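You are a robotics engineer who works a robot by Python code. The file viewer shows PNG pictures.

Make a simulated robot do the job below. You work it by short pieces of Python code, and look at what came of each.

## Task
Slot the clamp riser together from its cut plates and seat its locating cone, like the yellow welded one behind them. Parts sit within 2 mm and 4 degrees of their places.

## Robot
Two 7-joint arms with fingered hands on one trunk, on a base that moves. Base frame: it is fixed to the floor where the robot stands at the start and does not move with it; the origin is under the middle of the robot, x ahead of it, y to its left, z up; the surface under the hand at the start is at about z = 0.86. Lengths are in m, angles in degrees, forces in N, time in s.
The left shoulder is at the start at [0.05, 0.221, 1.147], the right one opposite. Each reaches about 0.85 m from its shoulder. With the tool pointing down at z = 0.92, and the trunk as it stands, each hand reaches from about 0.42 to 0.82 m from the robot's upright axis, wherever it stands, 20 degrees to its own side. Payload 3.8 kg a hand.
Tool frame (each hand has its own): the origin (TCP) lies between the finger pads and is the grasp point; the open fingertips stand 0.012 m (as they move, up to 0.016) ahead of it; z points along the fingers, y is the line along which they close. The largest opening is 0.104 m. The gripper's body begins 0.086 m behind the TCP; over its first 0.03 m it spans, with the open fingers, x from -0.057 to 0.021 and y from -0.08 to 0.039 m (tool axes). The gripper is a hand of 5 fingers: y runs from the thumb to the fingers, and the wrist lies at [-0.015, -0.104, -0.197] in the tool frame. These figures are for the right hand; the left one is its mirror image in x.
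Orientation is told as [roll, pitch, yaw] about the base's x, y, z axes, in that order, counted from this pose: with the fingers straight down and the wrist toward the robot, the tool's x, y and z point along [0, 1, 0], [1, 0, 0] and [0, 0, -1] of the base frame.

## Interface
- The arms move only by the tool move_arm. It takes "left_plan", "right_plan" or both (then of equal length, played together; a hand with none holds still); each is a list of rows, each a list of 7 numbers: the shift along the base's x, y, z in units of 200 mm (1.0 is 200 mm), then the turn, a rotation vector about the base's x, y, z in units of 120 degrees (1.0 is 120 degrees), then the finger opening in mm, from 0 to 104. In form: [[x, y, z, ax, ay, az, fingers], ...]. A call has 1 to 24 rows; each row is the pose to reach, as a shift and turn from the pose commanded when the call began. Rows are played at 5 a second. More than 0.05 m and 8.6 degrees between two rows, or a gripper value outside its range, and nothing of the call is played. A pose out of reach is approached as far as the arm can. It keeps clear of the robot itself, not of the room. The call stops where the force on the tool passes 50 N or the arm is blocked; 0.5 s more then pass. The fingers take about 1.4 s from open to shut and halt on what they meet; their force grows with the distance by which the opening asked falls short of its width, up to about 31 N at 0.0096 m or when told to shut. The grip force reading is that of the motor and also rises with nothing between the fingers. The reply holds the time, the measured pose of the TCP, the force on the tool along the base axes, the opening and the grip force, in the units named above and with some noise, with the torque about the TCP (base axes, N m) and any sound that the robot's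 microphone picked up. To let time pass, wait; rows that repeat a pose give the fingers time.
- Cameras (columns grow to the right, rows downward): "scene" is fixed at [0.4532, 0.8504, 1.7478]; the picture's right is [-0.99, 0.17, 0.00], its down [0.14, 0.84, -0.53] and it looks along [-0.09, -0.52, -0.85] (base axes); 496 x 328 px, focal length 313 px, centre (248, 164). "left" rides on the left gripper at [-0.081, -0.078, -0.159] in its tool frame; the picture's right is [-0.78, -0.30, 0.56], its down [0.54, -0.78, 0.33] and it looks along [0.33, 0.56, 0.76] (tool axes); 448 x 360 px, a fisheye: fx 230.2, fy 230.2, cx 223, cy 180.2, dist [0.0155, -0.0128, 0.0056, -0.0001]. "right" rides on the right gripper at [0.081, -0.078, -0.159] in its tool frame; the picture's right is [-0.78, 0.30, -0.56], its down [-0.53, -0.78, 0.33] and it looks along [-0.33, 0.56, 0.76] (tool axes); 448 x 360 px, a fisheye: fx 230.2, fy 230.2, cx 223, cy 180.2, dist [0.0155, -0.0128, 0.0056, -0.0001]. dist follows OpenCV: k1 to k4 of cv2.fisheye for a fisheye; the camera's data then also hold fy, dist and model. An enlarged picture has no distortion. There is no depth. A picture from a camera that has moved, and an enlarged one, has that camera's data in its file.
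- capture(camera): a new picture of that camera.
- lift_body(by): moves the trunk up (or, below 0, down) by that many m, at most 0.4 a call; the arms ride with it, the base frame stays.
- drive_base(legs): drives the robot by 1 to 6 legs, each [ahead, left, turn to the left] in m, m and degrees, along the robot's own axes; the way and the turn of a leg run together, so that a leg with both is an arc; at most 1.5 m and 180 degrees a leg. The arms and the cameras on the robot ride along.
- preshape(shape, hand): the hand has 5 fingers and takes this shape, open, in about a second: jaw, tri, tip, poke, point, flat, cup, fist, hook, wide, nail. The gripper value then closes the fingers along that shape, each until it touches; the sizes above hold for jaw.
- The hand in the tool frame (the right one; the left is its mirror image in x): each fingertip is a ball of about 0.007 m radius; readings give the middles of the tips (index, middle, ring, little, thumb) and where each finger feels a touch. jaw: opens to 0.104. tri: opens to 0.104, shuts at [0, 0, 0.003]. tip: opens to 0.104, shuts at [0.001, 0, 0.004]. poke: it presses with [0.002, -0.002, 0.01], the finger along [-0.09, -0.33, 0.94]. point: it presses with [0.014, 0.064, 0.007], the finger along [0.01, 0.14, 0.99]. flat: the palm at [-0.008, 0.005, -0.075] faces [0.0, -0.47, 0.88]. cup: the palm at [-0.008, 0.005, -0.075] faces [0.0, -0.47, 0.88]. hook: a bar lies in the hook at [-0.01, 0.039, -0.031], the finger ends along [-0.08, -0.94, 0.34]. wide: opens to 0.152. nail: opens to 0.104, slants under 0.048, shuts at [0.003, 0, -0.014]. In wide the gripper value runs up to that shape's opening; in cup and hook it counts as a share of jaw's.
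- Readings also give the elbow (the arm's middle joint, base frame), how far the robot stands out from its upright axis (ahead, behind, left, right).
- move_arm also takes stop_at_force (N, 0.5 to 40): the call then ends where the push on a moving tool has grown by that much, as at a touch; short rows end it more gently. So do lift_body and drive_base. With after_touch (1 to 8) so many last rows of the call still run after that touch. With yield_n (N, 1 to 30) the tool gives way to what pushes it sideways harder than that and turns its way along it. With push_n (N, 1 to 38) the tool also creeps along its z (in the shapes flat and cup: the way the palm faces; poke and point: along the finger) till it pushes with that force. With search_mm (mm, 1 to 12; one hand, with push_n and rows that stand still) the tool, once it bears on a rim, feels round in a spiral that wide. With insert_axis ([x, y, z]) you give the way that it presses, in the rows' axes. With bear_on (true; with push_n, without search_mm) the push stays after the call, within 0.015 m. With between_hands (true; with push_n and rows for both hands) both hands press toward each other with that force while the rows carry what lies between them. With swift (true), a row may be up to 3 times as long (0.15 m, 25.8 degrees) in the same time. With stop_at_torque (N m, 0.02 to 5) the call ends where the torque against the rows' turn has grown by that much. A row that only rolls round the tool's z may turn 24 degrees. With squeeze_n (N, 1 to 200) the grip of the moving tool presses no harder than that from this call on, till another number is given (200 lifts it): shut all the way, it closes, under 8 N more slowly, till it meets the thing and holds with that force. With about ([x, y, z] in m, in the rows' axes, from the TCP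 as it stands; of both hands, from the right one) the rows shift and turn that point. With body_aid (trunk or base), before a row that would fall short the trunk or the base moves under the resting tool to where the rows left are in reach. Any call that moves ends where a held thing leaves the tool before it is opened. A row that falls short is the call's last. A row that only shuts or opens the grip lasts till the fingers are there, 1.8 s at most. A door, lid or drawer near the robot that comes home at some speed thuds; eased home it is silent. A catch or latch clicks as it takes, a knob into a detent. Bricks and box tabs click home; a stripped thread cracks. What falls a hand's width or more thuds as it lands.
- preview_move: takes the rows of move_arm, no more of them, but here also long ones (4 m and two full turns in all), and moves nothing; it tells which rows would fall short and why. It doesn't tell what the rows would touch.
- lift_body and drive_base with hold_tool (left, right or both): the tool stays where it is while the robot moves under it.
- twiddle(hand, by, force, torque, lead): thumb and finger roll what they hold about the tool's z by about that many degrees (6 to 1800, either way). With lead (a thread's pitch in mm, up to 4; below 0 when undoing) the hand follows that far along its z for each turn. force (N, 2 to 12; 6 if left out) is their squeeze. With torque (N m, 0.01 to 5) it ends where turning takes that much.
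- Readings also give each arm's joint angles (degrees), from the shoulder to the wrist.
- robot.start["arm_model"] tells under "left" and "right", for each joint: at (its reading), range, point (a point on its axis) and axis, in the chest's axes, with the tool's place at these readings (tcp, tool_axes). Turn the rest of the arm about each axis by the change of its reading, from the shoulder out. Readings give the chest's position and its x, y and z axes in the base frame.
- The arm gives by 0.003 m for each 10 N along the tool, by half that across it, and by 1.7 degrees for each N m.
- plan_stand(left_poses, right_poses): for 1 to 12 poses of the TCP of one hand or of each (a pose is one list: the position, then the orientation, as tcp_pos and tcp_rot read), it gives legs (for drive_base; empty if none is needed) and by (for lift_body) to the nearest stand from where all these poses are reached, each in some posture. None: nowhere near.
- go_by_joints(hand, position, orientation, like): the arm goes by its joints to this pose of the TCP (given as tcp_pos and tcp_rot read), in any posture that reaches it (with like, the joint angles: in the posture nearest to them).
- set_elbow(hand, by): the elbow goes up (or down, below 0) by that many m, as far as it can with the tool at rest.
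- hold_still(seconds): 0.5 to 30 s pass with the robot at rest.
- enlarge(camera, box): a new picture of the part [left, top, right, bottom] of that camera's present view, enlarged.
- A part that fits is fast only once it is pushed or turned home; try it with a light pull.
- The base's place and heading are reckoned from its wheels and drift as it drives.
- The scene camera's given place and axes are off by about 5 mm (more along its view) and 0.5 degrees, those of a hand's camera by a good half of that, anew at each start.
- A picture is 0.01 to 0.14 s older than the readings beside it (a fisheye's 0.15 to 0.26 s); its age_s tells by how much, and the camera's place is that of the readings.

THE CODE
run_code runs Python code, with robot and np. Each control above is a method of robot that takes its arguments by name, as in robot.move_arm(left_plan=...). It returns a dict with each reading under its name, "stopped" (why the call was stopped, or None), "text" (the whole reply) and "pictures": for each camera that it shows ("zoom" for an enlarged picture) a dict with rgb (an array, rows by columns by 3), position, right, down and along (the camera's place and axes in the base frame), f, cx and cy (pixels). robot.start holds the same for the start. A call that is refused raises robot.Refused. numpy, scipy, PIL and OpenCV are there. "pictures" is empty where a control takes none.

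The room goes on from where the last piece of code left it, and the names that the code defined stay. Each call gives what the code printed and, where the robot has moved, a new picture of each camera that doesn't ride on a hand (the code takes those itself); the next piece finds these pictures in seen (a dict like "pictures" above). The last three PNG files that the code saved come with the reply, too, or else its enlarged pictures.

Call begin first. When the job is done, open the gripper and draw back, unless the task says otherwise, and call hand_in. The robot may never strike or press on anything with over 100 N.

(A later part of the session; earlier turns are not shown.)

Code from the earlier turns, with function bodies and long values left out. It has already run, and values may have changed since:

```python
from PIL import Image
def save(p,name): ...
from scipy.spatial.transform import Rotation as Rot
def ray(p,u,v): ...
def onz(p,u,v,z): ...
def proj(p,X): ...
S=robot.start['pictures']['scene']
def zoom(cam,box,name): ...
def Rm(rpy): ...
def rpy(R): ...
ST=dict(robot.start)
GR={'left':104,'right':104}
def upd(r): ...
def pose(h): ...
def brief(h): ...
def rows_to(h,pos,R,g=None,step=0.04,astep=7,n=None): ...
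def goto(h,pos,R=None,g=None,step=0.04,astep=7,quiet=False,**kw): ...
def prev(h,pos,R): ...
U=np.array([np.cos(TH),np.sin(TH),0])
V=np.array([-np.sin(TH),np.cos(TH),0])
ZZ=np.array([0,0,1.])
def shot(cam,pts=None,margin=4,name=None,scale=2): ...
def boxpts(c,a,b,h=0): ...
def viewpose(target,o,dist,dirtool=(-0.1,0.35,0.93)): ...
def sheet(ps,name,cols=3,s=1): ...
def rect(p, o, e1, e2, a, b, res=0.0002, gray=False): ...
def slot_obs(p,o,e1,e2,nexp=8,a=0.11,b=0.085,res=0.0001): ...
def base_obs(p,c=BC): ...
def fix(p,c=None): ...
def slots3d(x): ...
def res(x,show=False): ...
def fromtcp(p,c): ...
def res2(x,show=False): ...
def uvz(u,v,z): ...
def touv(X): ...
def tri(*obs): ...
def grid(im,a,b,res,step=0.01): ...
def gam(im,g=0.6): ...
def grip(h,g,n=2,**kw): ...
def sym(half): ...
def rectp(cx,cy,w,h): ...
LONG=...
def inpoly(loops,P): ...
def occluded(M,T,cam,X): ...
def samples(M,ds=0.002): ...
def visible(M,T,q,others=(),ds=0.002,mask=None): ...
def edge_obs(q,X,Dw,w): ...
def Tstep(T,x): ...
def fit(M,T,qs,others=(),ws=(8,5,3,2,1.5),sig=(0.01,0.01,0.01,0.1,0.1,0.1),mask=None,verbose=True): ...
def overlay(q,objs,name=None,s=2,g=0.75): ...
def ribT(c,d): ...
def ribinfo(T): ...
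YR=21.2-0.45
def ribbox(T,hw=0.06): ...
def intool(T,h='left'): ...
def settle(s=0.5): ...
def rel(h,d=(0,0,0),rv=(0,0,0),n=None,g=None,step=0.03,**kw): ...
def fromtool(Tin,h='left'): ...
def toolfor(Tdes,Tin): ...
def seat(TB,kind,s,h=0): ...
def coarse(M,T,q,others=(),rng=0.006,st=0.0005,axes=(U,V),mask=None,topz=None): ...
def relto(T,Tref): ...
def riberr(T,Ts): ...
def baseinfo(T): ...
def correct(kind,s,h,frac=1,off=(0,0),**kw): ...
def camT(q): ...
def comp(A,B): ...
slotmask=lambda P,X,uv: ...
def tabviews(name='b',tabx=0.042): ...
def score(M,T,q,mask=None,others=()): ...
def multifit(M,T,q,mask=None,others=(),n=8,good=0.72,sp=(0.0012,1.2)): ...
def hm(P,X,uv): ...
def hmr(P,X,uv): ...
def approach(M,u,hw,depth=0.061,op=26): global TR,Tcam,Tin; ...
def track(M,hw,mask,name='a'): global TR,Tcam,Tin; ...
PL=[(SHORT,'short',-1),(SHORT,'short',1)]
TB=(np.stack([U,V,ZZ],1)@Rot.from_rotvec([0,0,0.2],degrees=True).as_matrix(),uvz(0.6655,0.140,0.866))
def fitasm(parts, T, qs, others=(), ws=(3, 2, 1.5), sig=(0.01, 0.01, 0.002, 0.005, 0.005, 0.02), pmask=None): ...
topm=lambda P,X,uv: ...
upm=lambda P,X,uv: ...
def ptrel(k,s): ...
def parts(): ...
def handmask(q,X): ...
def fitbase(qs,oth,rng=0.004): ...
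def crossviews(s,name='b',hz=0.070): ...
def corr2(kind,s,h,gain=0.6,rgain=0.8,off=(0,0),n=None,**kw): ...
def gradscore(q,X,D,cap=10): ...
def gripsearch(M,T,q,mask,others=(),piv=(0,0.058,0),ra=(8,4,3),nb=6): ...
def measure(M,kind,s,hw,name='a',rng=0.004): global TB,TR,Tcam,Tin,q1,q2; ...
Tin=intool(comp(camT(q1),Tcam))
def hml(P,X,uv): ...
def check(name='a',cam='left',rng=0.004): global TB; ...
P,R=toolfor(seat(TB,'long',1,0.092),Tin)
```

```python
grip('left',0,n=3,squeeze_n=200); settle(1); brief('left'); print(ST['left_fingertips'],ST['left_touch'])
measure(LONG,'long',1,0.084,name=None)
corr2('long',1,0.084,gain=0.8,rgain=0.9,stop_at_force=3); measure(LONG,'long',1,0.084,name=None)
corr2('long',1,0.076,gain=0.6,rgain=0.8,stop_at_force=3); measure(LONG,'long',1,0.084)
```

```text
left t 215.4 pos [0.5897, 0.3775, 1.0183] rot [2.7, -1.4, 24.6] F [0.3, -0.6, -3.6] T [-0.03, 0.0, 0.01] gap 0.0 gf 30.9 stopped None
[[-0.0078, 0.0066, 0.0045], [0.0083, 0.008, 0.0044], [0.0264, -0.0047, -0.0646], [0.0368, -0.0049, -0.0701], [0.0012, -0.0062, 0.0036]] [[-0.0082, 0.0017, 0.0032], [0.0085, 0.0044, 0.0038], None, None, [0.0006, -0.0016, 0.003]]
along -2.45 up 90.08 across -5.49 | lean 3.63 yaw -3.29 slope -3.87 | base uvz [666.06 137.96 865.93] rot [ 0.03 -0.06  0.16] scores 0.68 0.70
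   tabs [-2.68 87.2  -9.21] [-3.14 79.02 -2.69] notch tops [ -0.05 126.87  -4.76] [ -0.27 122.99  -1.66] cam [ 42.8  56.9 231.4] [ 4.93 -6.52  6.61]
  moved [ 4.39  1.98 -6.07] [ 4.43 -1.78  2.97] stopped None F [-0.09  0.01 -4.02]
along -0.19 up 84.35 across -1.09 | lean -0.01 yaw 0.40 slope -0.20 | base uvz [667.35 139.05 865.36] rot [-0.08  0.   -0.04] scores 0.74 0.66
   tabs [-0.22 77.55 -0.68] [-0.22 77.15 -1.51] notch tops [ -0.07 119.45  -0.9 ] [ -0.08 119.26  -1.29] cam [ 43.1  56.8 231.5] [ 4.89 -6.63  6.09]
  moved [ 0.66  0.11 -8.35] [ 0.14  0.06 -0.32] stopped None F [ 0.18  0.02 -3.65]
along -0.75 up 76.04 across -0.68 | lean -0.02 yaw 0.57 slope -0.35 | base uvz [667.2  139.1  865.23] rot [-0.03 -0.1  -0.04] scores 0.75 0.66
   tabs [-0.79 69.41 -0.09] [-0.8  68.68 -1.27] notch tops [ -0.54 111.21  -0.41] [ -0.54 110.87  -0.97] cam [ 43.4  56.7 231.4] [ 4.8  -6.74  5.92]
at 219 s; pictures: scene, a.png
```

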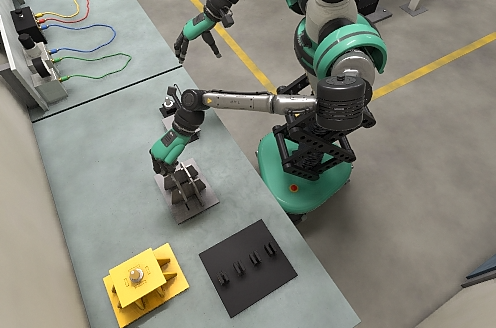

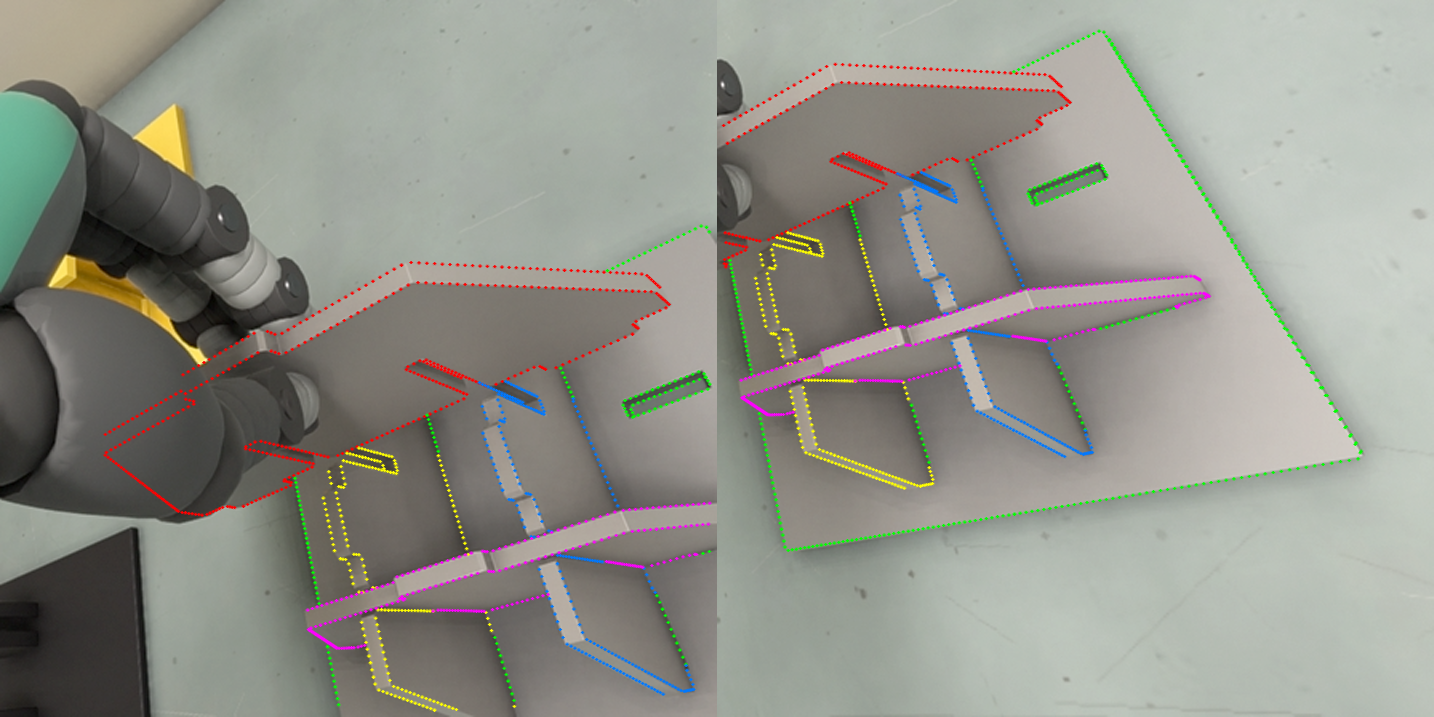

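```python
for k in range(5):
    corr2('long',1,0.072,off=(0,0.0002),stop_at_force=3); R_,t_=measure(LONG,'long',1,0.084,name=None)
    rv=Rot.from_matrix(R_).as_rotvec(degrees=True)
    if abs(t_[0])<0.0006 and abs(t_[2]-0.0002)<0.0007 and np.abs(rv).max()<0.8:
        corr2('long',1,0.060,gain=0.4,off=(0,0.0002),stop_at_force=3); measure(LONG,'long',1,0.084); break
```

```text
moved [ 0.53  0.45 -4.04] [ 0.26  0.11 -0.46] stopped None F [-0.04 -0.05 -3.9 ]
along 0.48 up 72.85 across -0.49 | lean -0.47 yaw 3.31 slope 0.89 | base uvz [666.71 138.08 865.29] rot [-0.1  -0.1  -0.03] scores 0.79 0.66
   tabs [ 0.7  64.96  2.98] [ 0.49 66.75 -3.85] notch tops [ -0.02 107.42   0.86] [ -0.12 108.28  -2.38] cam [ 42.3  56.9 231.6] [ 4.75 -5.76  2.82]
  moved [ 0.42 -0.29 -0.85] [-0.79  0.09 -2.65] stopped None F [ 0.23 -0.45 -3.54]
along -0.22 up 71.60 across 0.71 | lean 0.01 yaw 0.67 slope 0.23 | base uvz [667.84 140.05 866.3 ] rot [ 0.06 -0.1  -0.01] scores 0.78 0.68
   tabs [-0.19 64.37  1.39] [-0.2  64.83  0.02] notch tops [ -0.36 106.49   1.04] [ -0.36 106.71   0.39] cam [ 42.4  56.9 231.7] [ 4.78 -5.61  2.6 ]
  moved [ -0.2    0.09 -11.6 ] [-0.17 -0.07 -0.53] stopped None F [-0.12 -0.3  -3.52]
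along 0.36 up 59.90 across 0.20 | lean 0.14 yaw -0.37 slope 0.05 | base uvz [666.51 137.66 865.45] rot [-0.13 -0.13 -0.11] scores 0.72 0.67
   tabs [ 0.37 52.85 -0.2 ] [ 0.36 52.95  0.56] notch tops [ 0.33 94.88  0.1 ] [ 0.33 94.93  0.46] cam [ 42.5  57.  231.6] [ 4.75 -6.    3.22]
at 223 s; pictures: scene, a.png
```

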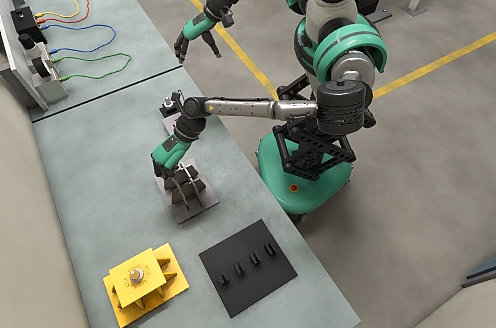

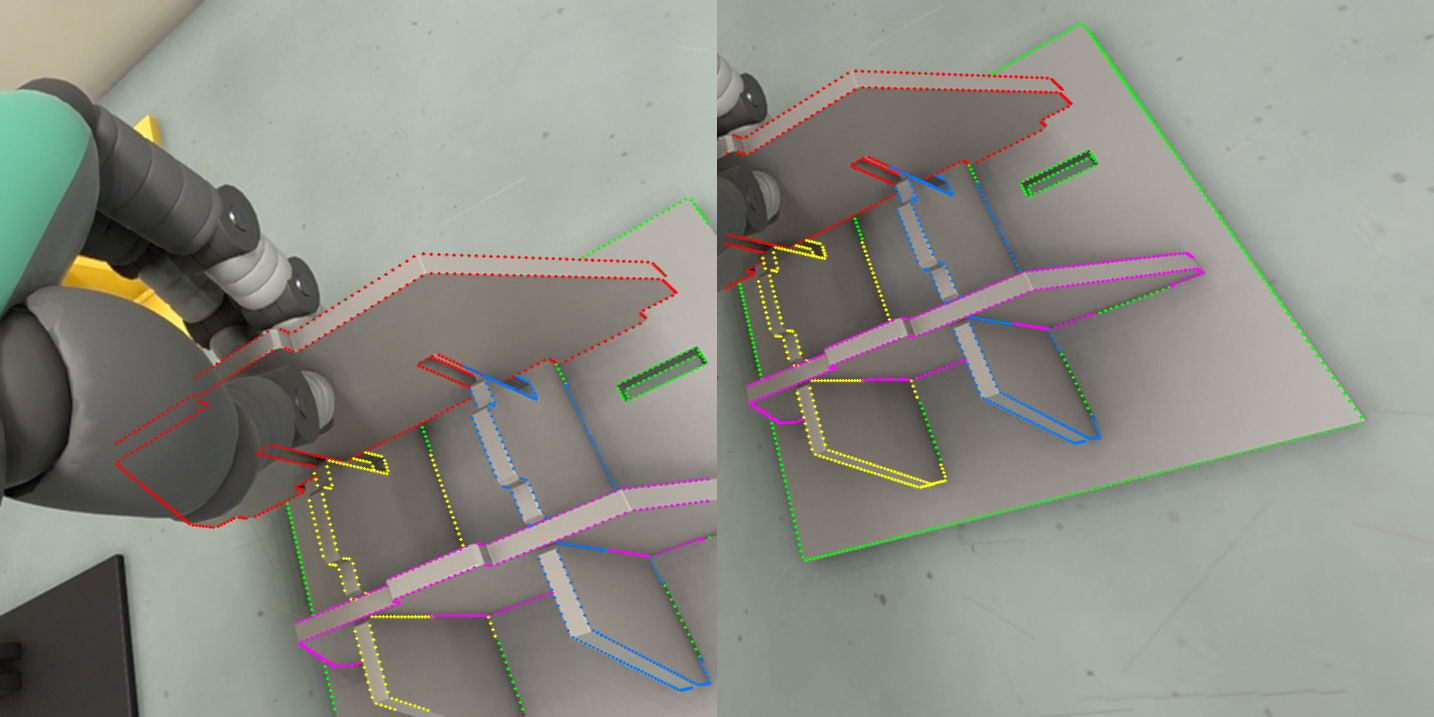

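```python
for k in range(4):
    st=corr2('long',1,0.038,gain=0.5,rgain=0.7,off=(0,0.0002),stop_at_force=3); R_,t_=measure(LONG,'long',1,0.084,name='a')
    if st: break
    rv=Rot.from_matrix(R_).as_rotvec(degrees=True)
    if abs(t_[0])<0.0007 and abs(t_[2]-0.0002)<0.0008 and np.abs(rv).max()<0.9:
        corr2('long',1,0.026,gain=0.4,rgain=0.6,off=(0,0.0002),stop_at_force=4); measure(LONG,'long',1,0.084); break
```

```text
moved [  0.03  -0.2  -21.9 ] [ 0.   -0.1   0.26] stopped None F [ 0.11 -0.18 -3.9 ]
along 0.19 up 37.58 across 0.23 | lean 0.15 yaw -0.39 slope -0.19 | base uvz [666.49 140.08 865.65] rot [-0.07 -0.12 -0.09] scores 0.67 0.66
   tabs [ 0.17 30.77 -0.19] [ 0.17 30.39  0.62] notch tops [ 0.31 72.67  0.13] [ 0.3  72.49  0.51] cam [ 42.7  56.8 231.4] [ 4.78 -6.27  3.22]
  moved [ -0.    -0.08 -11.58] [ 0.14 -0.04  0.24] stopped None F [-0.22 -0.07 -3.91]
along 0.15 up 25.56 across 0.71 | lean 0.02 yaw -0.21 slope -0.14 | base uvz [667.06 139.9  866.16] rot [-0.09 -0.05 -0.09] scores 0.76 0.67
   tabs [ 0.14 18.7   0.5 ] [ 0.14 18.42  0.92] notch tops [ 0.24 60.63  0.62] [ 0.24 60.49  0.83] cam [ 43.   57.  232.6] [ 4.81 -6.06  3.33]
at 228 s; pictures: scene, a.png
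```

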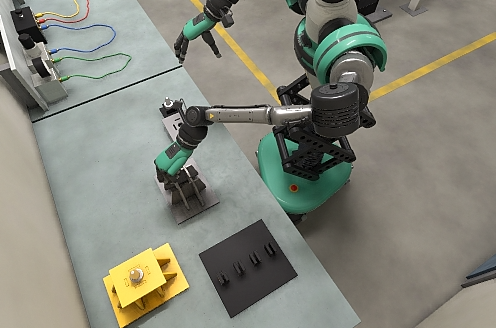

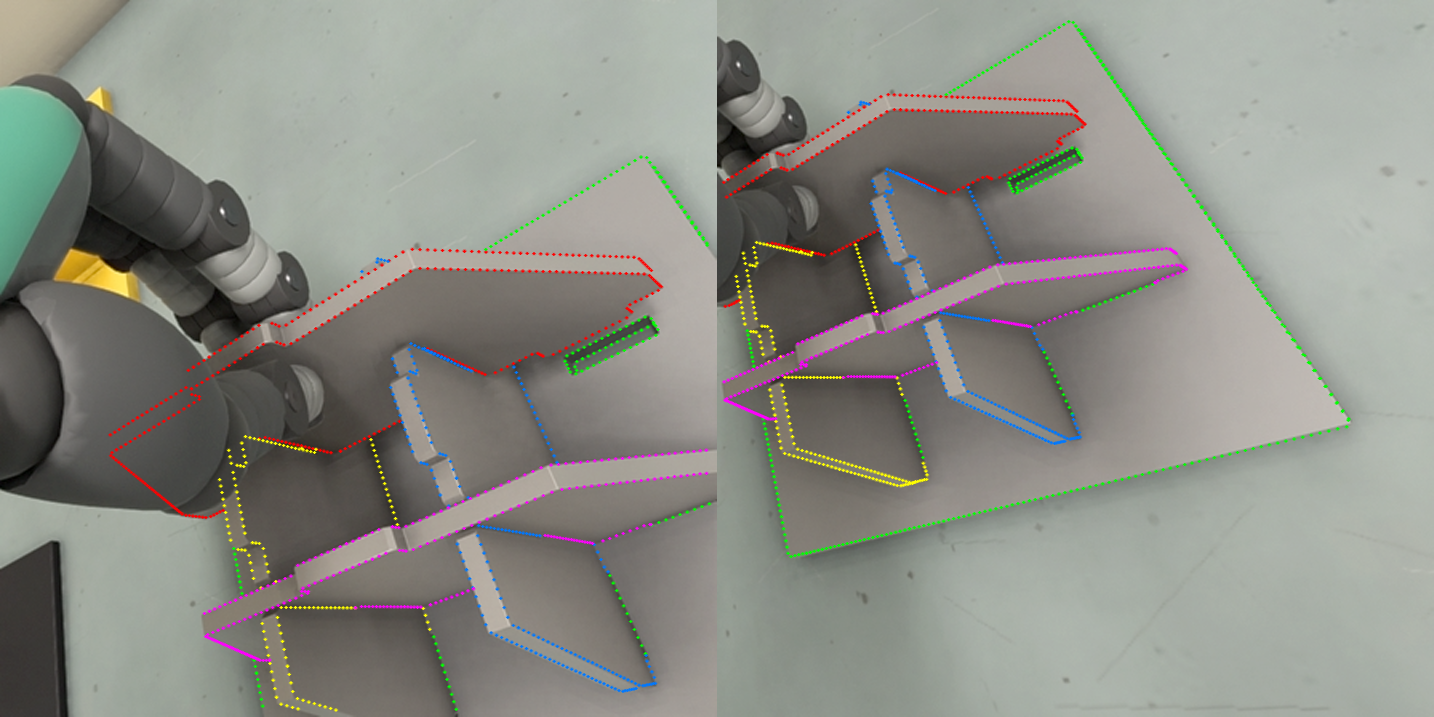

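```python
st=corr2('long',1,0.010,gain=0.5,rgain=0.6,stop_at_force=4); R_,t_=measure(LONG,'long',1,0.084,name=None)
if not st:
    st=corr2('long',1,0.003,gain=0.5,rgain=0.6,stop_at_force=5); R_,t_=measure(LONG,'long',1,0.084)
tabviews(tabx=0.059)
```

```text
moved [ -0.35  -0.09 -15.56] [0.08 0.02 0.12] stopped None F [ 0.78  0.36 -3.71]
along 0.33 up 11.75 across -0.22 | lean -0.60 yaw 0.21 slope 1.27 | base uvz [665.78 137.98 867.03] rot [-0.03 -0.09 -0.13] scores 0.74 0.66
   tabs [0.5  3.44 0.08] [ 0.47  6.05 -0.36] notch tops [-0.43 46.12 -0.47] [-0.45 47.36 -0.68] cam [ 41.1  57.2 231.4] [ 4.13 -4.6   2.99]
  moved [ 0.11 -0.17 -8.75] [-0.84  0.06 -0.12] stopped None F [ 0.94  0.16 -4.19]
along 0.99 up 2.87 across -0.19 | lean -0.51 yaw 0.48 slope 0.31 | base uvz [666.24 138.56 867.33] rot [-0.09 -0.06 -0.11] scores 0.72 0.64
   tabs [ 1.03 -4.45  0.36] [ 1.02 -3.81 -0.63] notch tops [ 0.8  37.72 -0.27] [ 0.79 38.02 -0.74] cam [ 41.5  57.  231.9] [ 4.   -5.09  2.72]
at 231 s; pictures: scene, a.png, b.png
```

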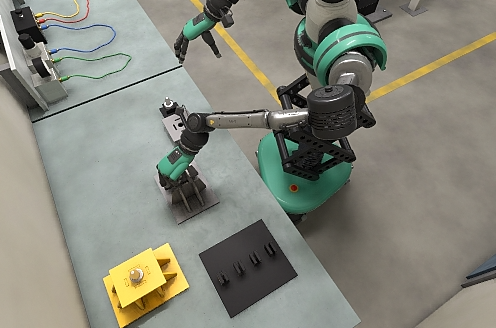

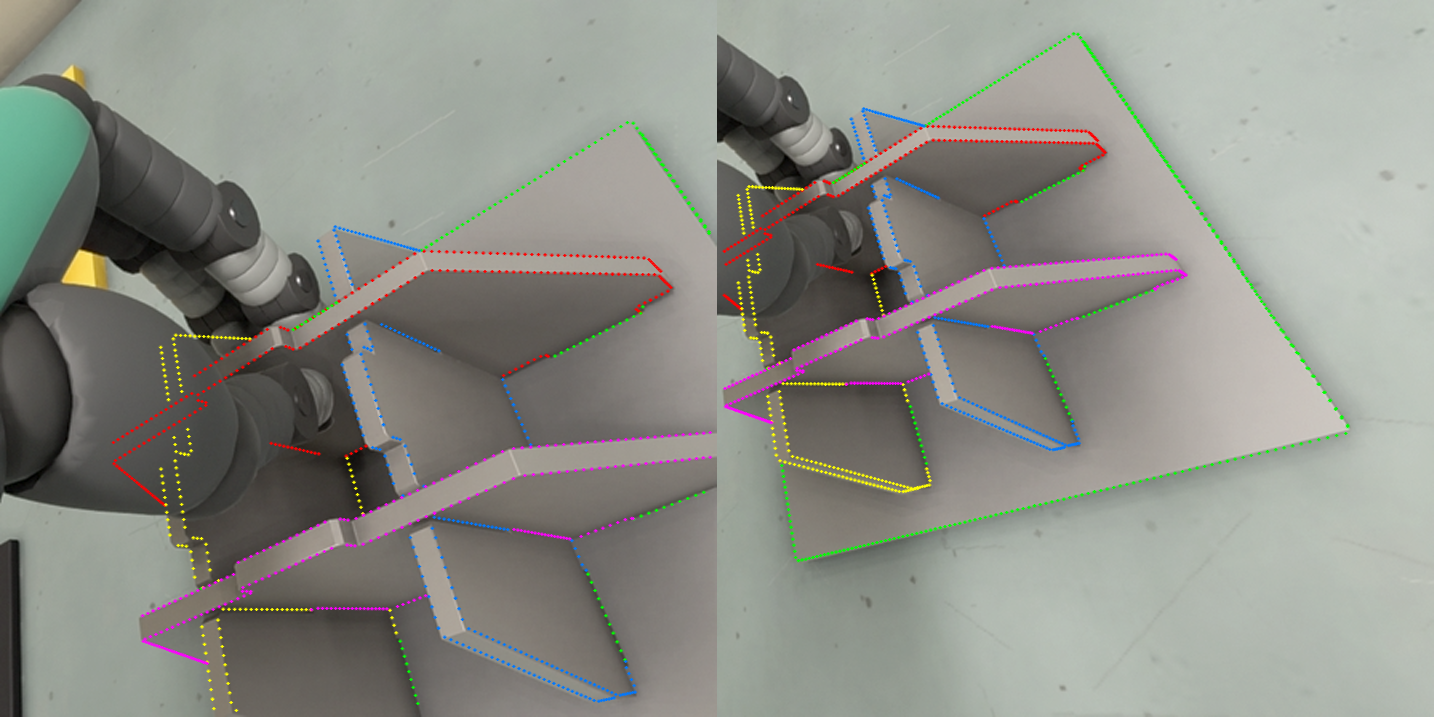

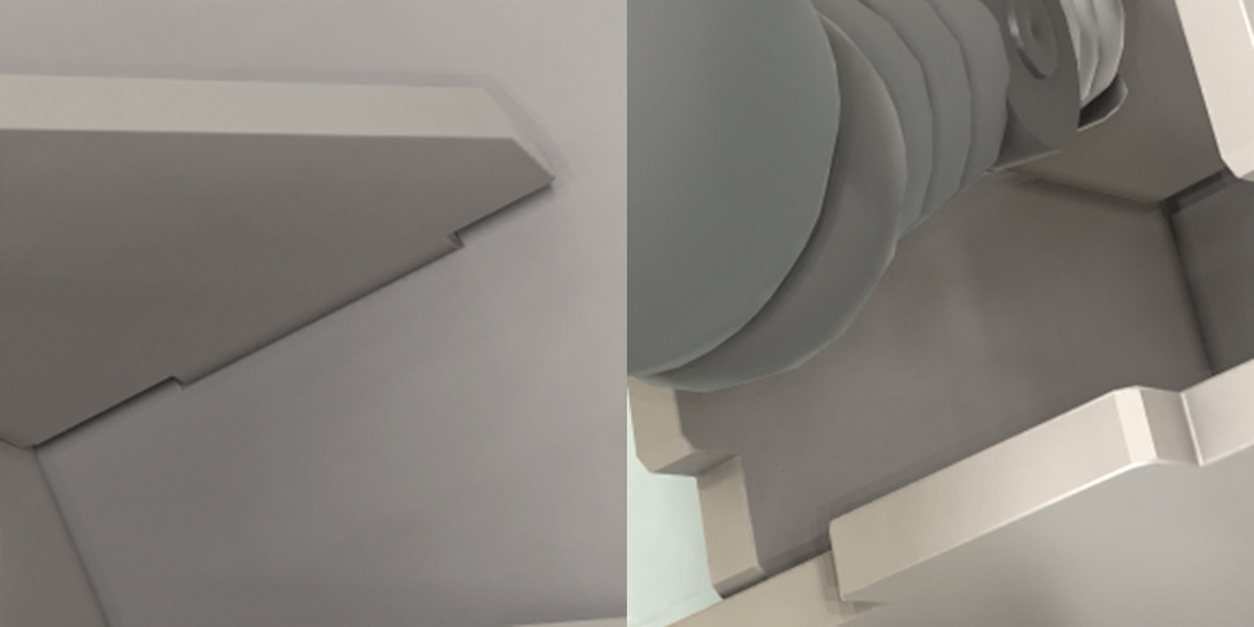

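```python
r=rel('left',-0.006*ZZ,n=6,stop_at_force=9); print(r['stopped']); settle(); print(touv(ST['left_mean force']))
R_,t_=measure(LONG,'long',1,0.084,name=None); tabviews(tabx=0.059)
if t_[1]<0.001:
    rel('left',0.001*ZZ,n=1)
    GR['left']=18; upd(robot.move_arm(left_plan=[[0,0,0,0,0,0,g] for g in (4,8,13,18)])); brief('left')
    rel('left',0.05*ZZ,n=5,stop_at_force=4); print(ST['stopped']); goto('left',uvz(0.655,0.21,1.01),[0,0,21]); settle()
    PL.append((LONG,'long',1)); check();
```

```text
None
[ 0.7055 -0.338   2.44  ]
along 0.65 up 0.27 across -0.21 | lean -0.33 yaw 0.28 slope 0.29 | base uvz [666.37 139.19 864.92] rot [-0.05 -0.09 -0.1 ] scores 0.79 0.62
   tabs [ 0.68 -7.03  0.12] [ 0.68 -6.44 -0.45] notch tops [ 0.47 35.12 -0.27] [ 0.47 35.41 -0.55] cam [ 41.5  57.  231.3] [ 4.25 -5.18  2.83]
left t 237.2 pos [0.5919, 0.3791, 0.9273] rot [5.2, -4.8, 24.1] F [-0.1, -0.4, -0.4] T [-0.01, -0.03, 0.01] gap 0.0158 gf 0.0 stopped None
None
left t 241.0 pos [0.535, 0.4324, 1.0106] rot [-0.1, -0.1, 20.9] F [-0.8, -0.1, -0.1] T [0.0, -0.02, 0.0] gap 0.0158 gf 0.0 stopped None
base uvz [667.29 138.94 865.97] rot [ 0.22 -0.26  0.18] score 0.72 0.91
short -1 along -0.05 up 0.06 across 0.22 | lean -0.16 yaw -0.31 slope -0.11 score 0.78
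short 1 along -0.13 up -0.25 across -0.07 | lean -0.18 yaw -0.35 slope -0.40 score 0.73
long -1 along 0.07 up 0.71 across -0.04 | lean 0.35 yaw -0.36 slope -0.07 score 0.77
long 1 along 0.25 up 0.63 across -0.00 | lean 0.25 yaw -0.06 slope -0.09 score 0.87
at 241 s; pictures: scene, b.png, a.png
```

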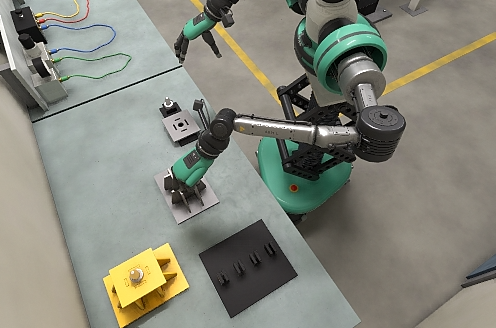

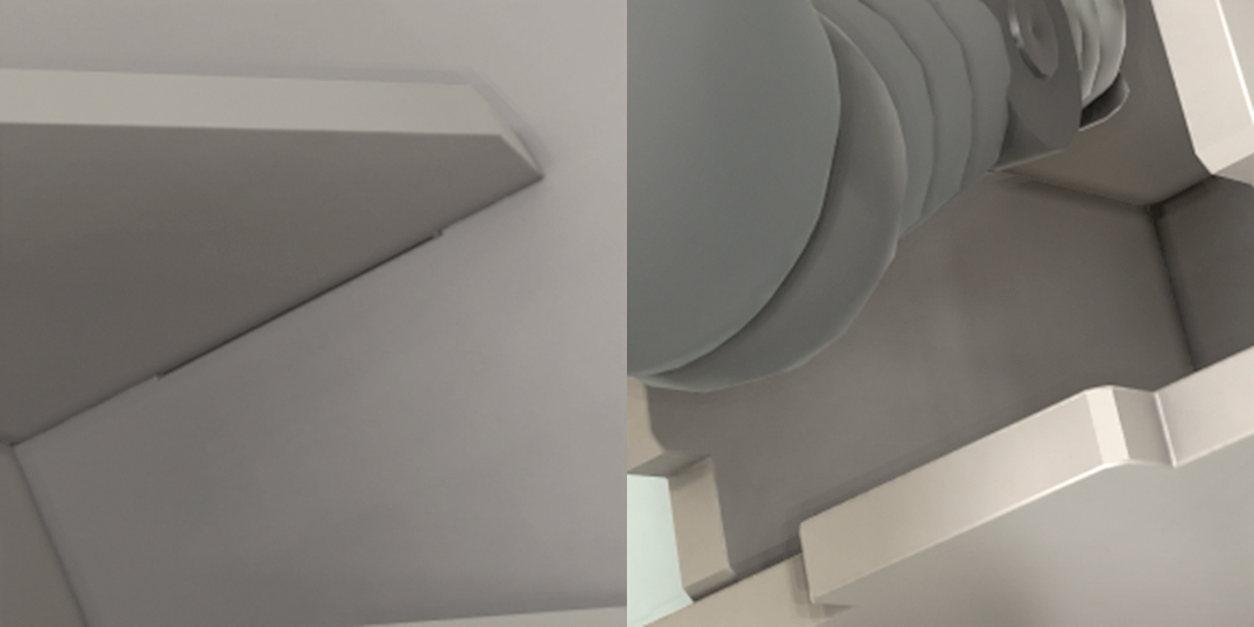

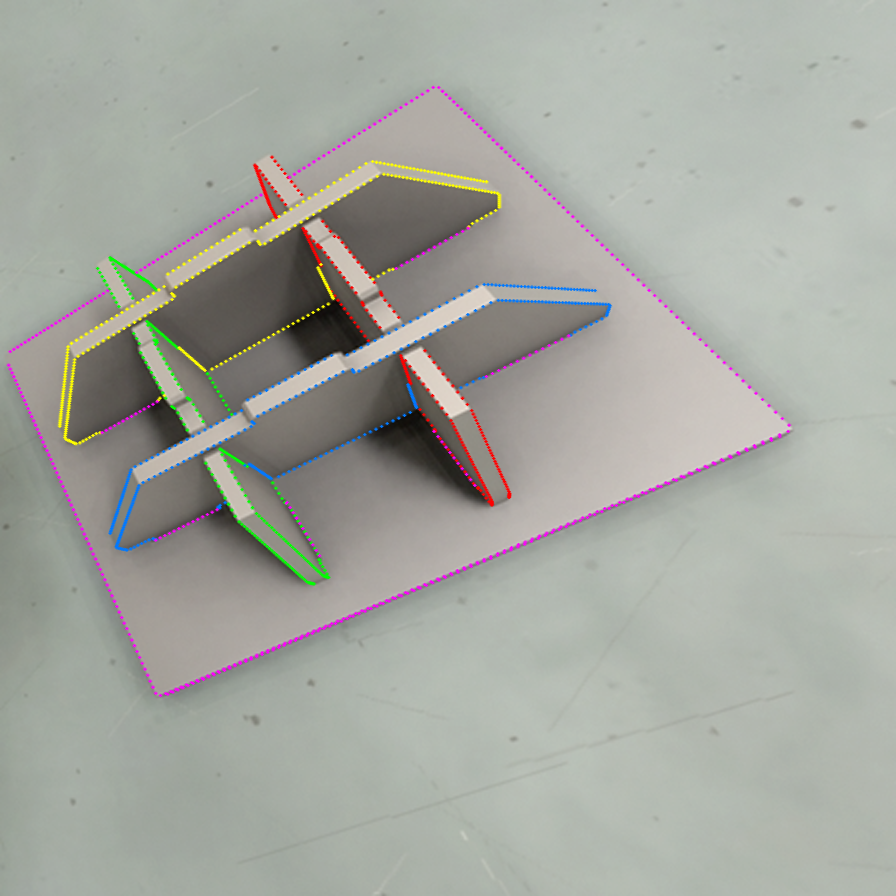

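```python
OFF={}
print(prev('right',[0.42,-0.25,1.12],[0,0,-15]).split('\n')[0])
goto('right',[0.42,-0.25,1.12],[0,0,-15])
TC=onz(fix(dict(S,cam='scene')),181,127,0.895); print(TC,touv(TC))
P=uvz(0.57,0.02,1.05); print(prev('left',P,[0,0,10]).split('\n')[0])
goto('left',uvz(0.65,0.2,1.05),[0,0,21]); goto('left',P,[0,0,10]); settle(); print(ST['left_joint angles'])
TV=[shot('left',boxpts(TC,0.055,0.065,0.0),name='a')]
shot('left',None,name='b')
TV.append(shot('left',boxpts(TC-0.09*V-0.01*ZZ,0.03,0.03,0.06),name='c'))
```

```text
every row is in reach
right t 243.5 pos [0.4191, -0.25, 1.12] rot [0.0, 0.1, -15.1] F [0.6, 0.0, 0.2] T [-0.01, -0.02, -0.02] gap 0.1036 gf 0.1 stopped None
[0.5666 0.1435 0.895 ] [ 0.5801 -0.0711  0.895 ]
every row is in reach
left t 244.3 pos [0.5336, 0.4197, 1.0476] rot [0.0, -0.1, 21.0] F [0.4, -0.2, 0.1] T [0.0, -0.01, 0.0] gap 0.0158 gf 0.2 stopped None
left t 246.0 pos [0.5225, 0.2271, 1.0535] rot [0.0, 0.1, 10.2] F [-0.6, 0.2, -0.2] T [0.04, 0.0, 0.01] gap 0.0158 gf 0.1 stopped None
[-26.2, 127.6, 42.5, 115.4, 83.8, -61.7, 68.8]
at 246 s; pictures: scene, a.png, b.png, c.png
```

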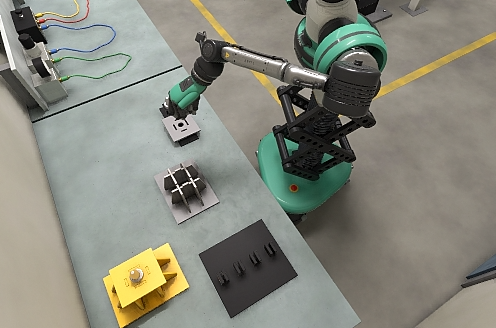

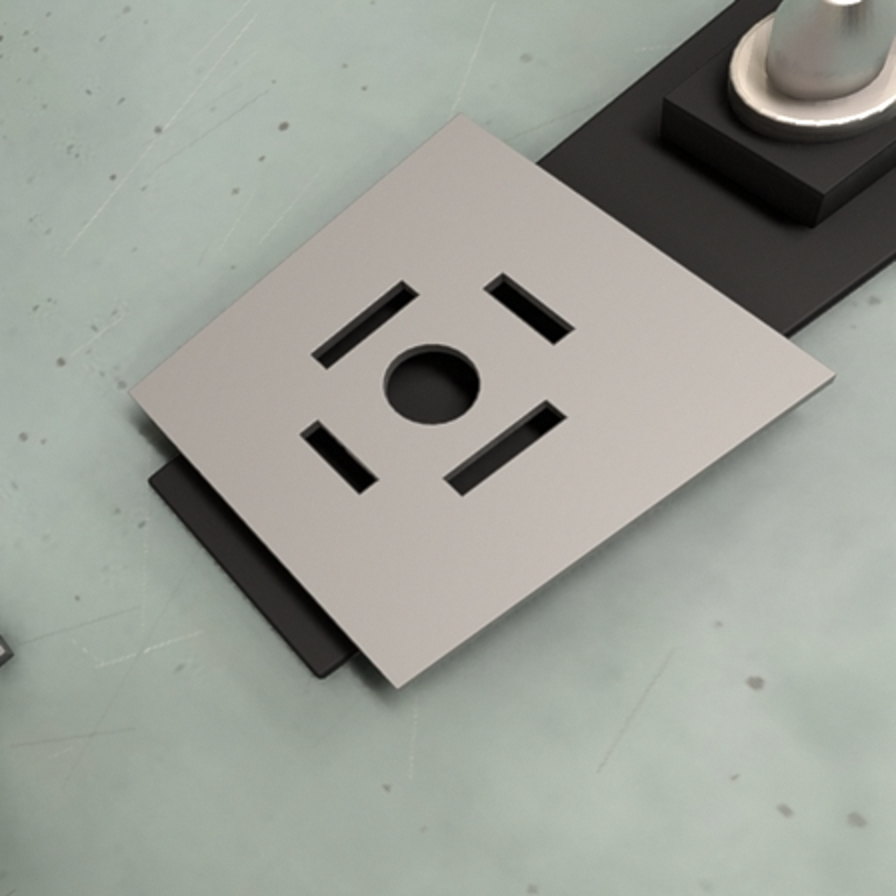

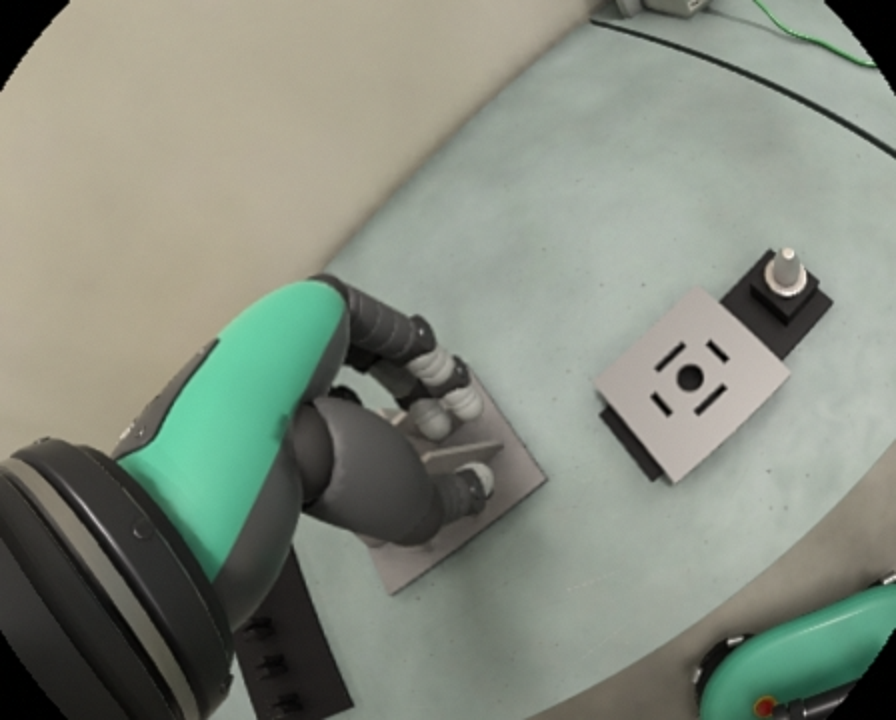

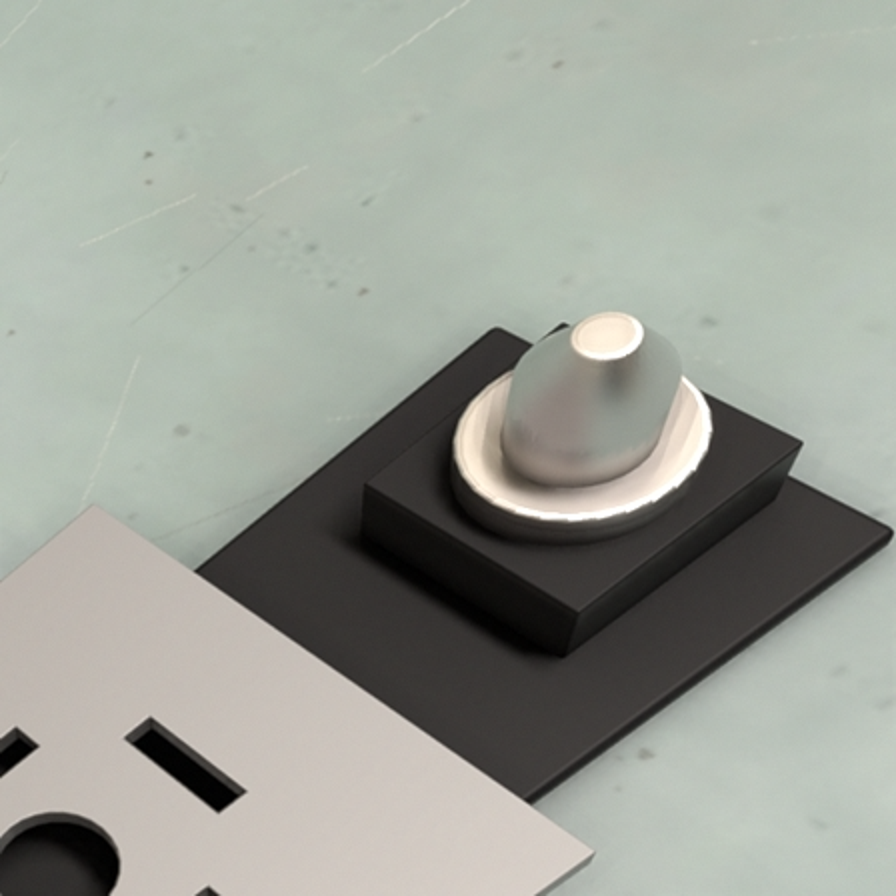

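```python
goto('left',uvz(0.55,0.08,1.08),[0,-15,15]); settle()
TV.append(shot('left',boxpts(TC-0.04*V-0.03*ZZ,0.055,0.10,0.08),name='a'))
goto('left',uvz(0.55,0.25,1.10),[0,0,21]); settle()
TV.append(shot('scene',boxpts(TC-0.04*V-0.03*ZZ,0.055,0.10,0.08),name='b',margin=1))
shot('scene',boxpts(uvz(0.88,0.335,0.93),0.07,0.06,0.06),name='c',margin=1);
```

```text
left t 247.6 pos [0.484, 0.2727, 1.0781] rot [-0.2, -15.1, 15.1] F [-0.6, 0.2, 0.0] T [-0.01, 0.01, -0.01] gap 0.0158 gf 0.0 stopped None
left t 249.5 pos [0.4231, 0.429, 1.0997] rot [-0.4, -0.2, 20.5] F [-0.4, 0.2, 0.1] T [-0.01, 0.02, -0.03] gap 0.0159 gf 0.1 stopped None
at 250 s; pictures: scene, a.png, b.png, c.png
```

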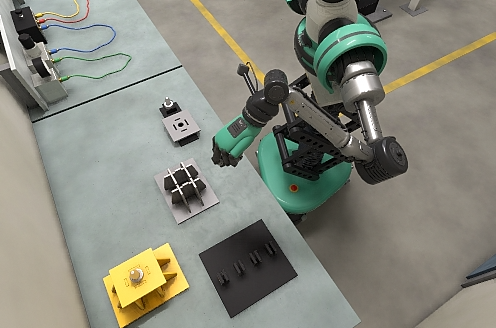

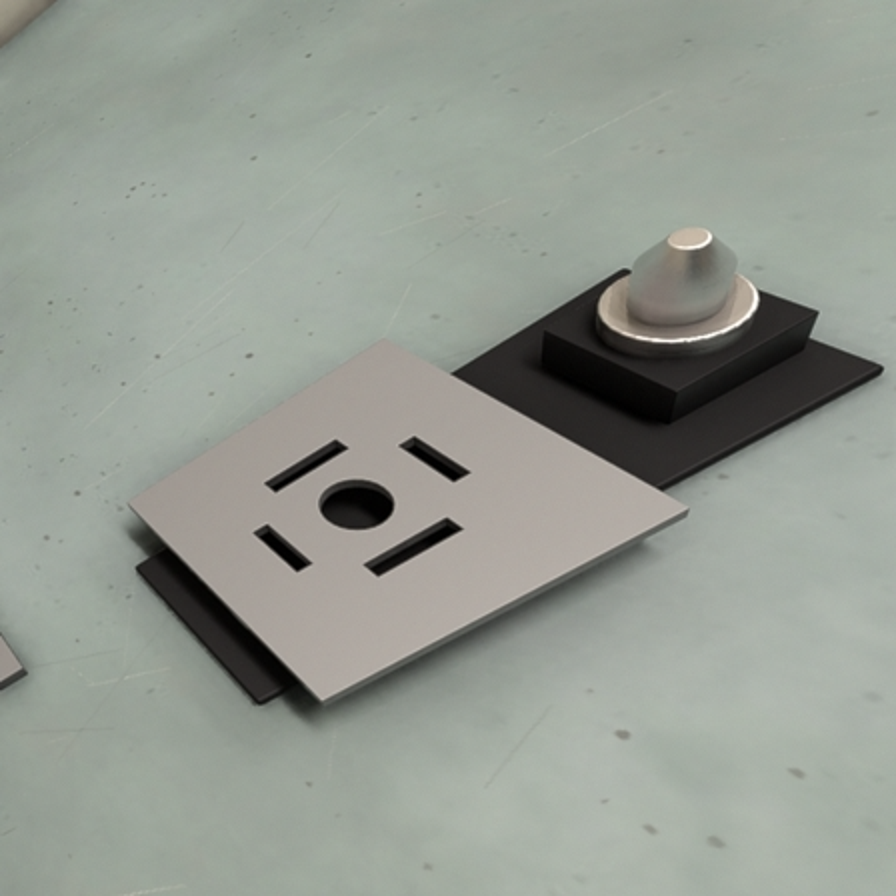

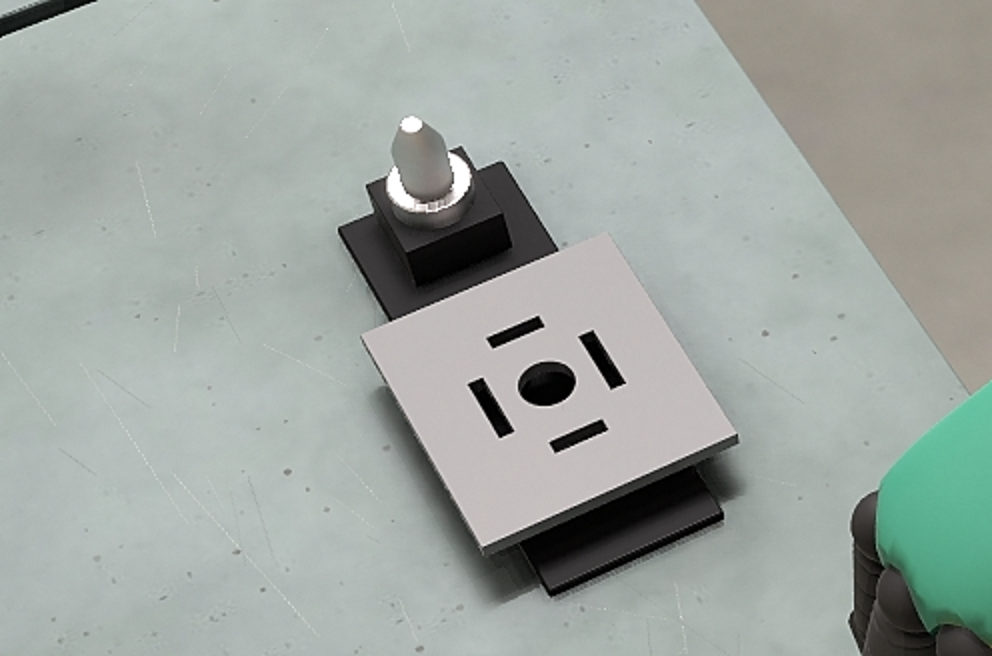

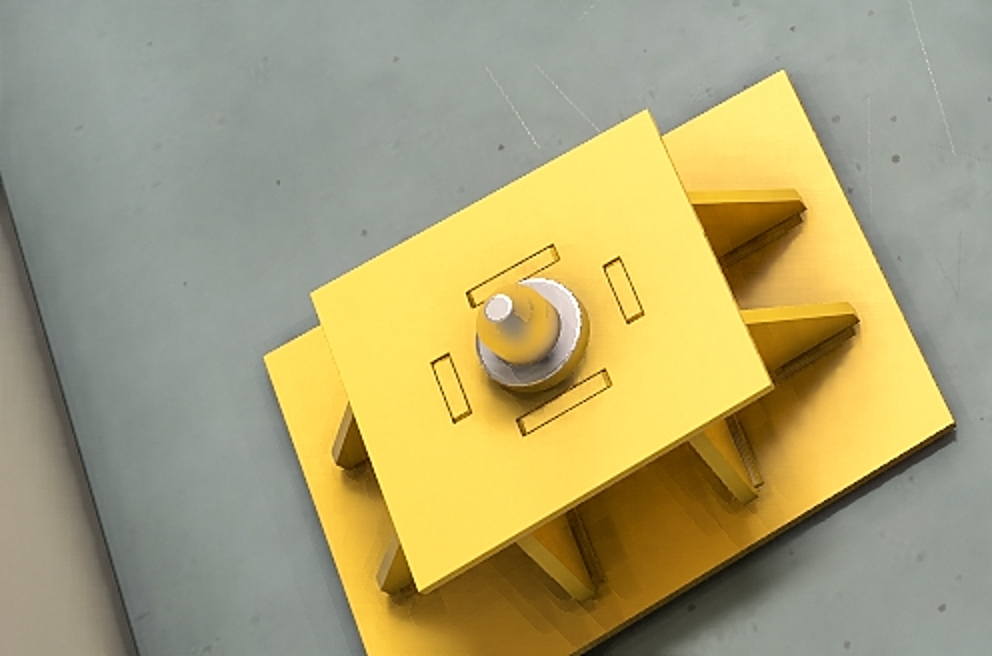

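```python
cs=dict(fr=[(TV[0],(460,113)),(TV[2],(387,338)),(TV[3],(361,336))],nr=[(TV[0],(835,373)),(TV[2],(689,510)),(TV[3],(609,232))],
 nl=[(TV[0],(397,687)),(TV[2],(323,701)),(TV[3],(738,434))],fl=[(TV[0],(130,392)),(TV[2],(128,503)),(TV[3],(482,547))],
 tip=[(TV[1],(607,336)),(TV[2],(690,238)),(TV[3],(411,124))],
 blk_nl=[(TV[1],(580,612)),(TV[2],(675,393)),(TV[3],(503,214))],blk_fl=[(TV[1],(364,486)),(TV[2],(542,332)),(TV[3],(406,252))],
 st_nr=[(TV[1],(892,532)),(TV[2],(883,367)),(TV[3],(503,162))])
PT={}
for k,o in cs.items():
    X,e=tri(*o); PT[k]=X; print(k,touv(X),e)
c=np.mean([PT[k] for k in('fr','nr','nl','fl')],0); e=PT['fl']+PT['nl']-PT['fr']-PT['nr']; e[2]=0; e/=np.linalg.norm(e); print(touv(c),np.degrees(np.arctan2(-e@U,e@V)))
eu=np.cross(e,ZZ)
a=rect(fix(TV[0]),c,-e,eu,0.07,0.06,0.000125); Image.fromarray(grid(a,0.07,0.06,0.000125)).save('a.png')
print(slot_obs(fix(TV[0]),c,-e,eu,a=0.07,b=0.06)*1000)
```

```text
fr [ 0.624  -0.1449  0.8849] [np.float64(1.1), np.float64(1.4), np.float64(0.3)]
nr [ 0.5247 -0.1435  0.8857] [np.float64(0.7), np.float64(0.8), np.float64(0.5)]
nl [ 0.5257 -0.033   0.8848] [np.float64(0.7), np.float64(0.9), np.float64(0.5)]
fl [ 0.6247 -0.0338  0.8847] [np.float64(0.7), np.float64(0.7), np.float64(0.2)]
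tip [ 0.574  -0.1929  0.9252] [np.float64(0.8), np.float64(1.0), np.float64(0.2)]
blk_nl [ 0.5547 -0.1735  0.8842] [np.float64(0.4), np.float64(0.7), np.float64(0.3)]
blk_fl [ 0.5935 -0.173   0.8852] [np.float64(0.8), np.float64(0.5), np.float64(0.5)]
st_nr [ 0.5396 -0.2164  0.865 ] [np.float64(0.7), np.float64(1.2), np.float64(0.5)]
[ 0.5748 -0.0888  0.885 ] -0.4340446573453386
[[ -0.7695  21.9986  28.7068   5.7902]
 [-28.5901   0.0736   5.7158  20.6975]
 [ 27.172    0.1888   5.8361  20.7264]
 [ -0.66   -21.7725  28.7801   5.915 ]]
at 250 s; pictures: a.png
```

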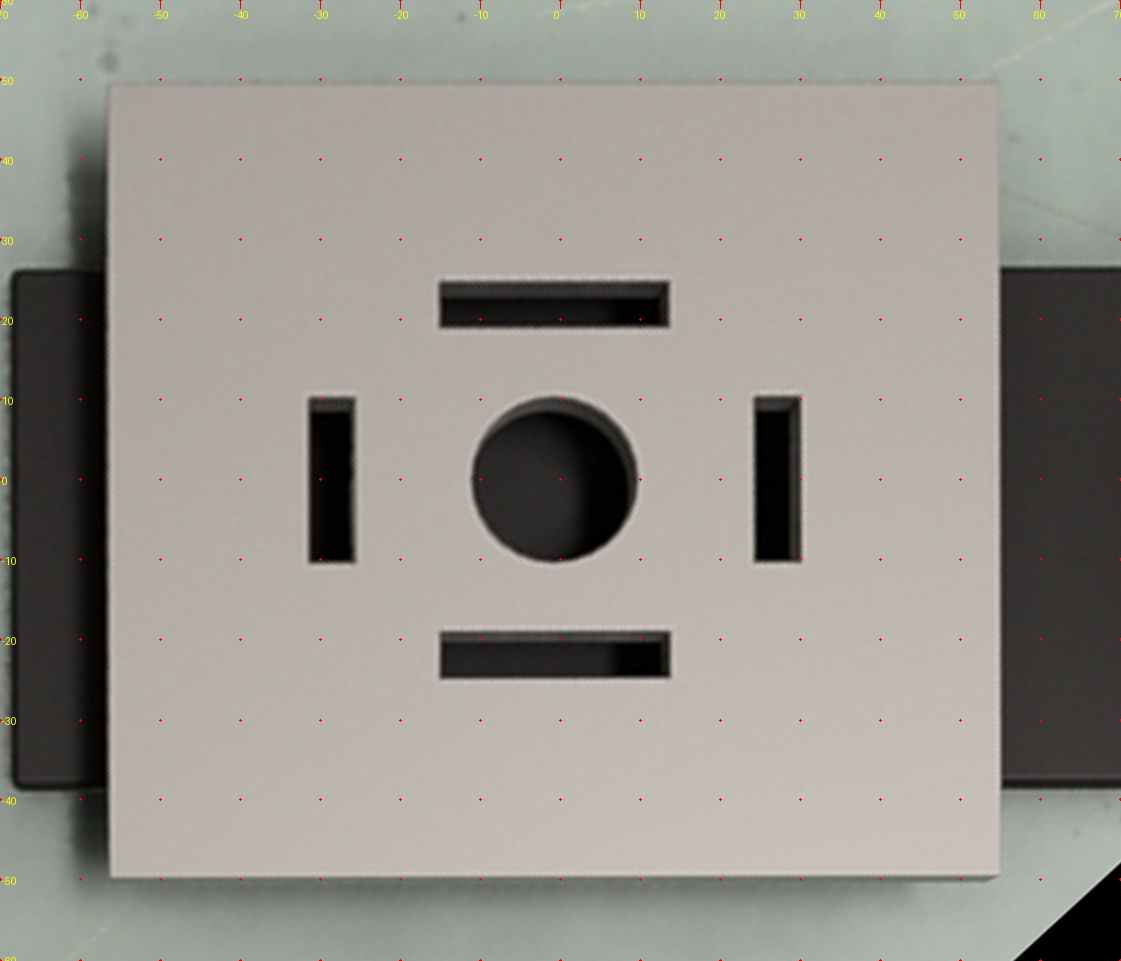

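```python
circ=np.array([(10.5*np.cos(a),-10.5*np.sin(a)) for a in np.linspace(0,2*np.pi,24,endpoint=False)])/1000
TOP=dict(loops=[rectp(0,0,100,112)[::-1]]+[rectp(su*22,0,6,29) for su in(-1,1)]+[rectp(0,sv*28,21,6) for sv in(-1,1)]+[circ],z=(-0.006,0),minl=0.002)
TT=(np.stack([eu,e,ZZ],1),c+0.0007*e)
for i in (0,2,3):
    q=fix(TV[i]); T=coarse(TOP,TT,q,rng=0.003,topz=0); T=fit(TOP,T,[q],mask=topm,ws=(4,3,2,1.5),sig=(0.01,0.01,0.003,0.01,0.01,0.02)); print(baseinfo(T),score(TOP,T,q,topm))
    if i==0: TT0=T
overlay(q,[(TOP,T)],'a'); TT=TT0
goto('left',TT[1]+[0,0,0.12],[0,0,20.8])
upd(robot.preshape(shape='wide',hand='left')); print(ST['left_finger_gap'],ST['left_fingertips'])
for g in (120,100,90,116):
    grip('left',g); print(g,ST['left_finger_gap'],ST['left_fingertips'])
shot('left',None,name='b'); print(ST['left_joint angles'])
```

```text
fit n [(282, 282)] med 0.2 inl 0.9 sd [0.14 0.06 0.4  0.29 0.26 0.1 ]
base uvz [575.37 -88.28 883.22] rot [-0.01  1.01 -0.41] 0.8197888904192604
  fit n [(229, 229)] med 0.14 inl 0.85 sd [0.45 0.16 0.8  0.29 0.34 0.2 ]
base uvz [576.22 -90.66 882.66] rot [-0.42  0.52 -0.5 ] 0.6519059285443651
  fit n [(295, 295)] med 0.12 inl 0.99 sd [0.22 1.6  1.88 0.2  0.25 0.18]
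base uvz [574.22 -92.14 881.09] rot [-0.2  -0.33 -0.21] 0.8791527756041684
left t 253.0 pos [0.5677, 0.1288, 1.004] rot [0.1, 0.4, 21.2] F [1.2, 0.3, 0.1] T [0.0, 0.0, -0.02] gap 0.0159 gf 0.1 stopped None
0.149 [[-0.0066, 0.0814, -0.0132], [0.0096, 0.0811, -0.012], [0.0277, 0.0792, -0.0137], [0.0472, 0.0687, -0.0276], [0.0011, -0.0821, -0.014]]
120 0.1189 [[-0.0056, 0.067, -0.0027], [0.0113, 0.0668, -0.0002], [0.0269, 0.0683, -0.0039], [0.0419, 0.0654, -0.0249], [0.0001, -0.0667, -0.0029]]
100 0.0979 [[-0.0061, 0.0556, 0.0043], [0.0116, 0.0575, 0.0041], [0.0275, 0.0581, 0.0], [0.0432, 0.0557, -0.0183], [-0.0003, -0.0584, 0.0016]]
90 0.0907 [[-0.0059, 0.0512, 0.0048], [0.0106, 0.0513, 0.0045], [0.0274, 0.0534, -0.0009], [0.0433, 0.0523, -0.0168], [0.0003, -0.0511, 0.0037]]
116 0.1172 [[-0.0058, 0.0639, -0.0005], [0.011, 0.0646, 0.0014], [0.0267, 0.0649, -0.0027], [0.0436, 0.0627, -0.0234], [0.0, -0.0649, -0.002]]
[-48.7, 146.4, 59.0, 102.5, 76.9, -71.3, 90.6]
at 260 s; pictures: scene, a.png, b.png
```

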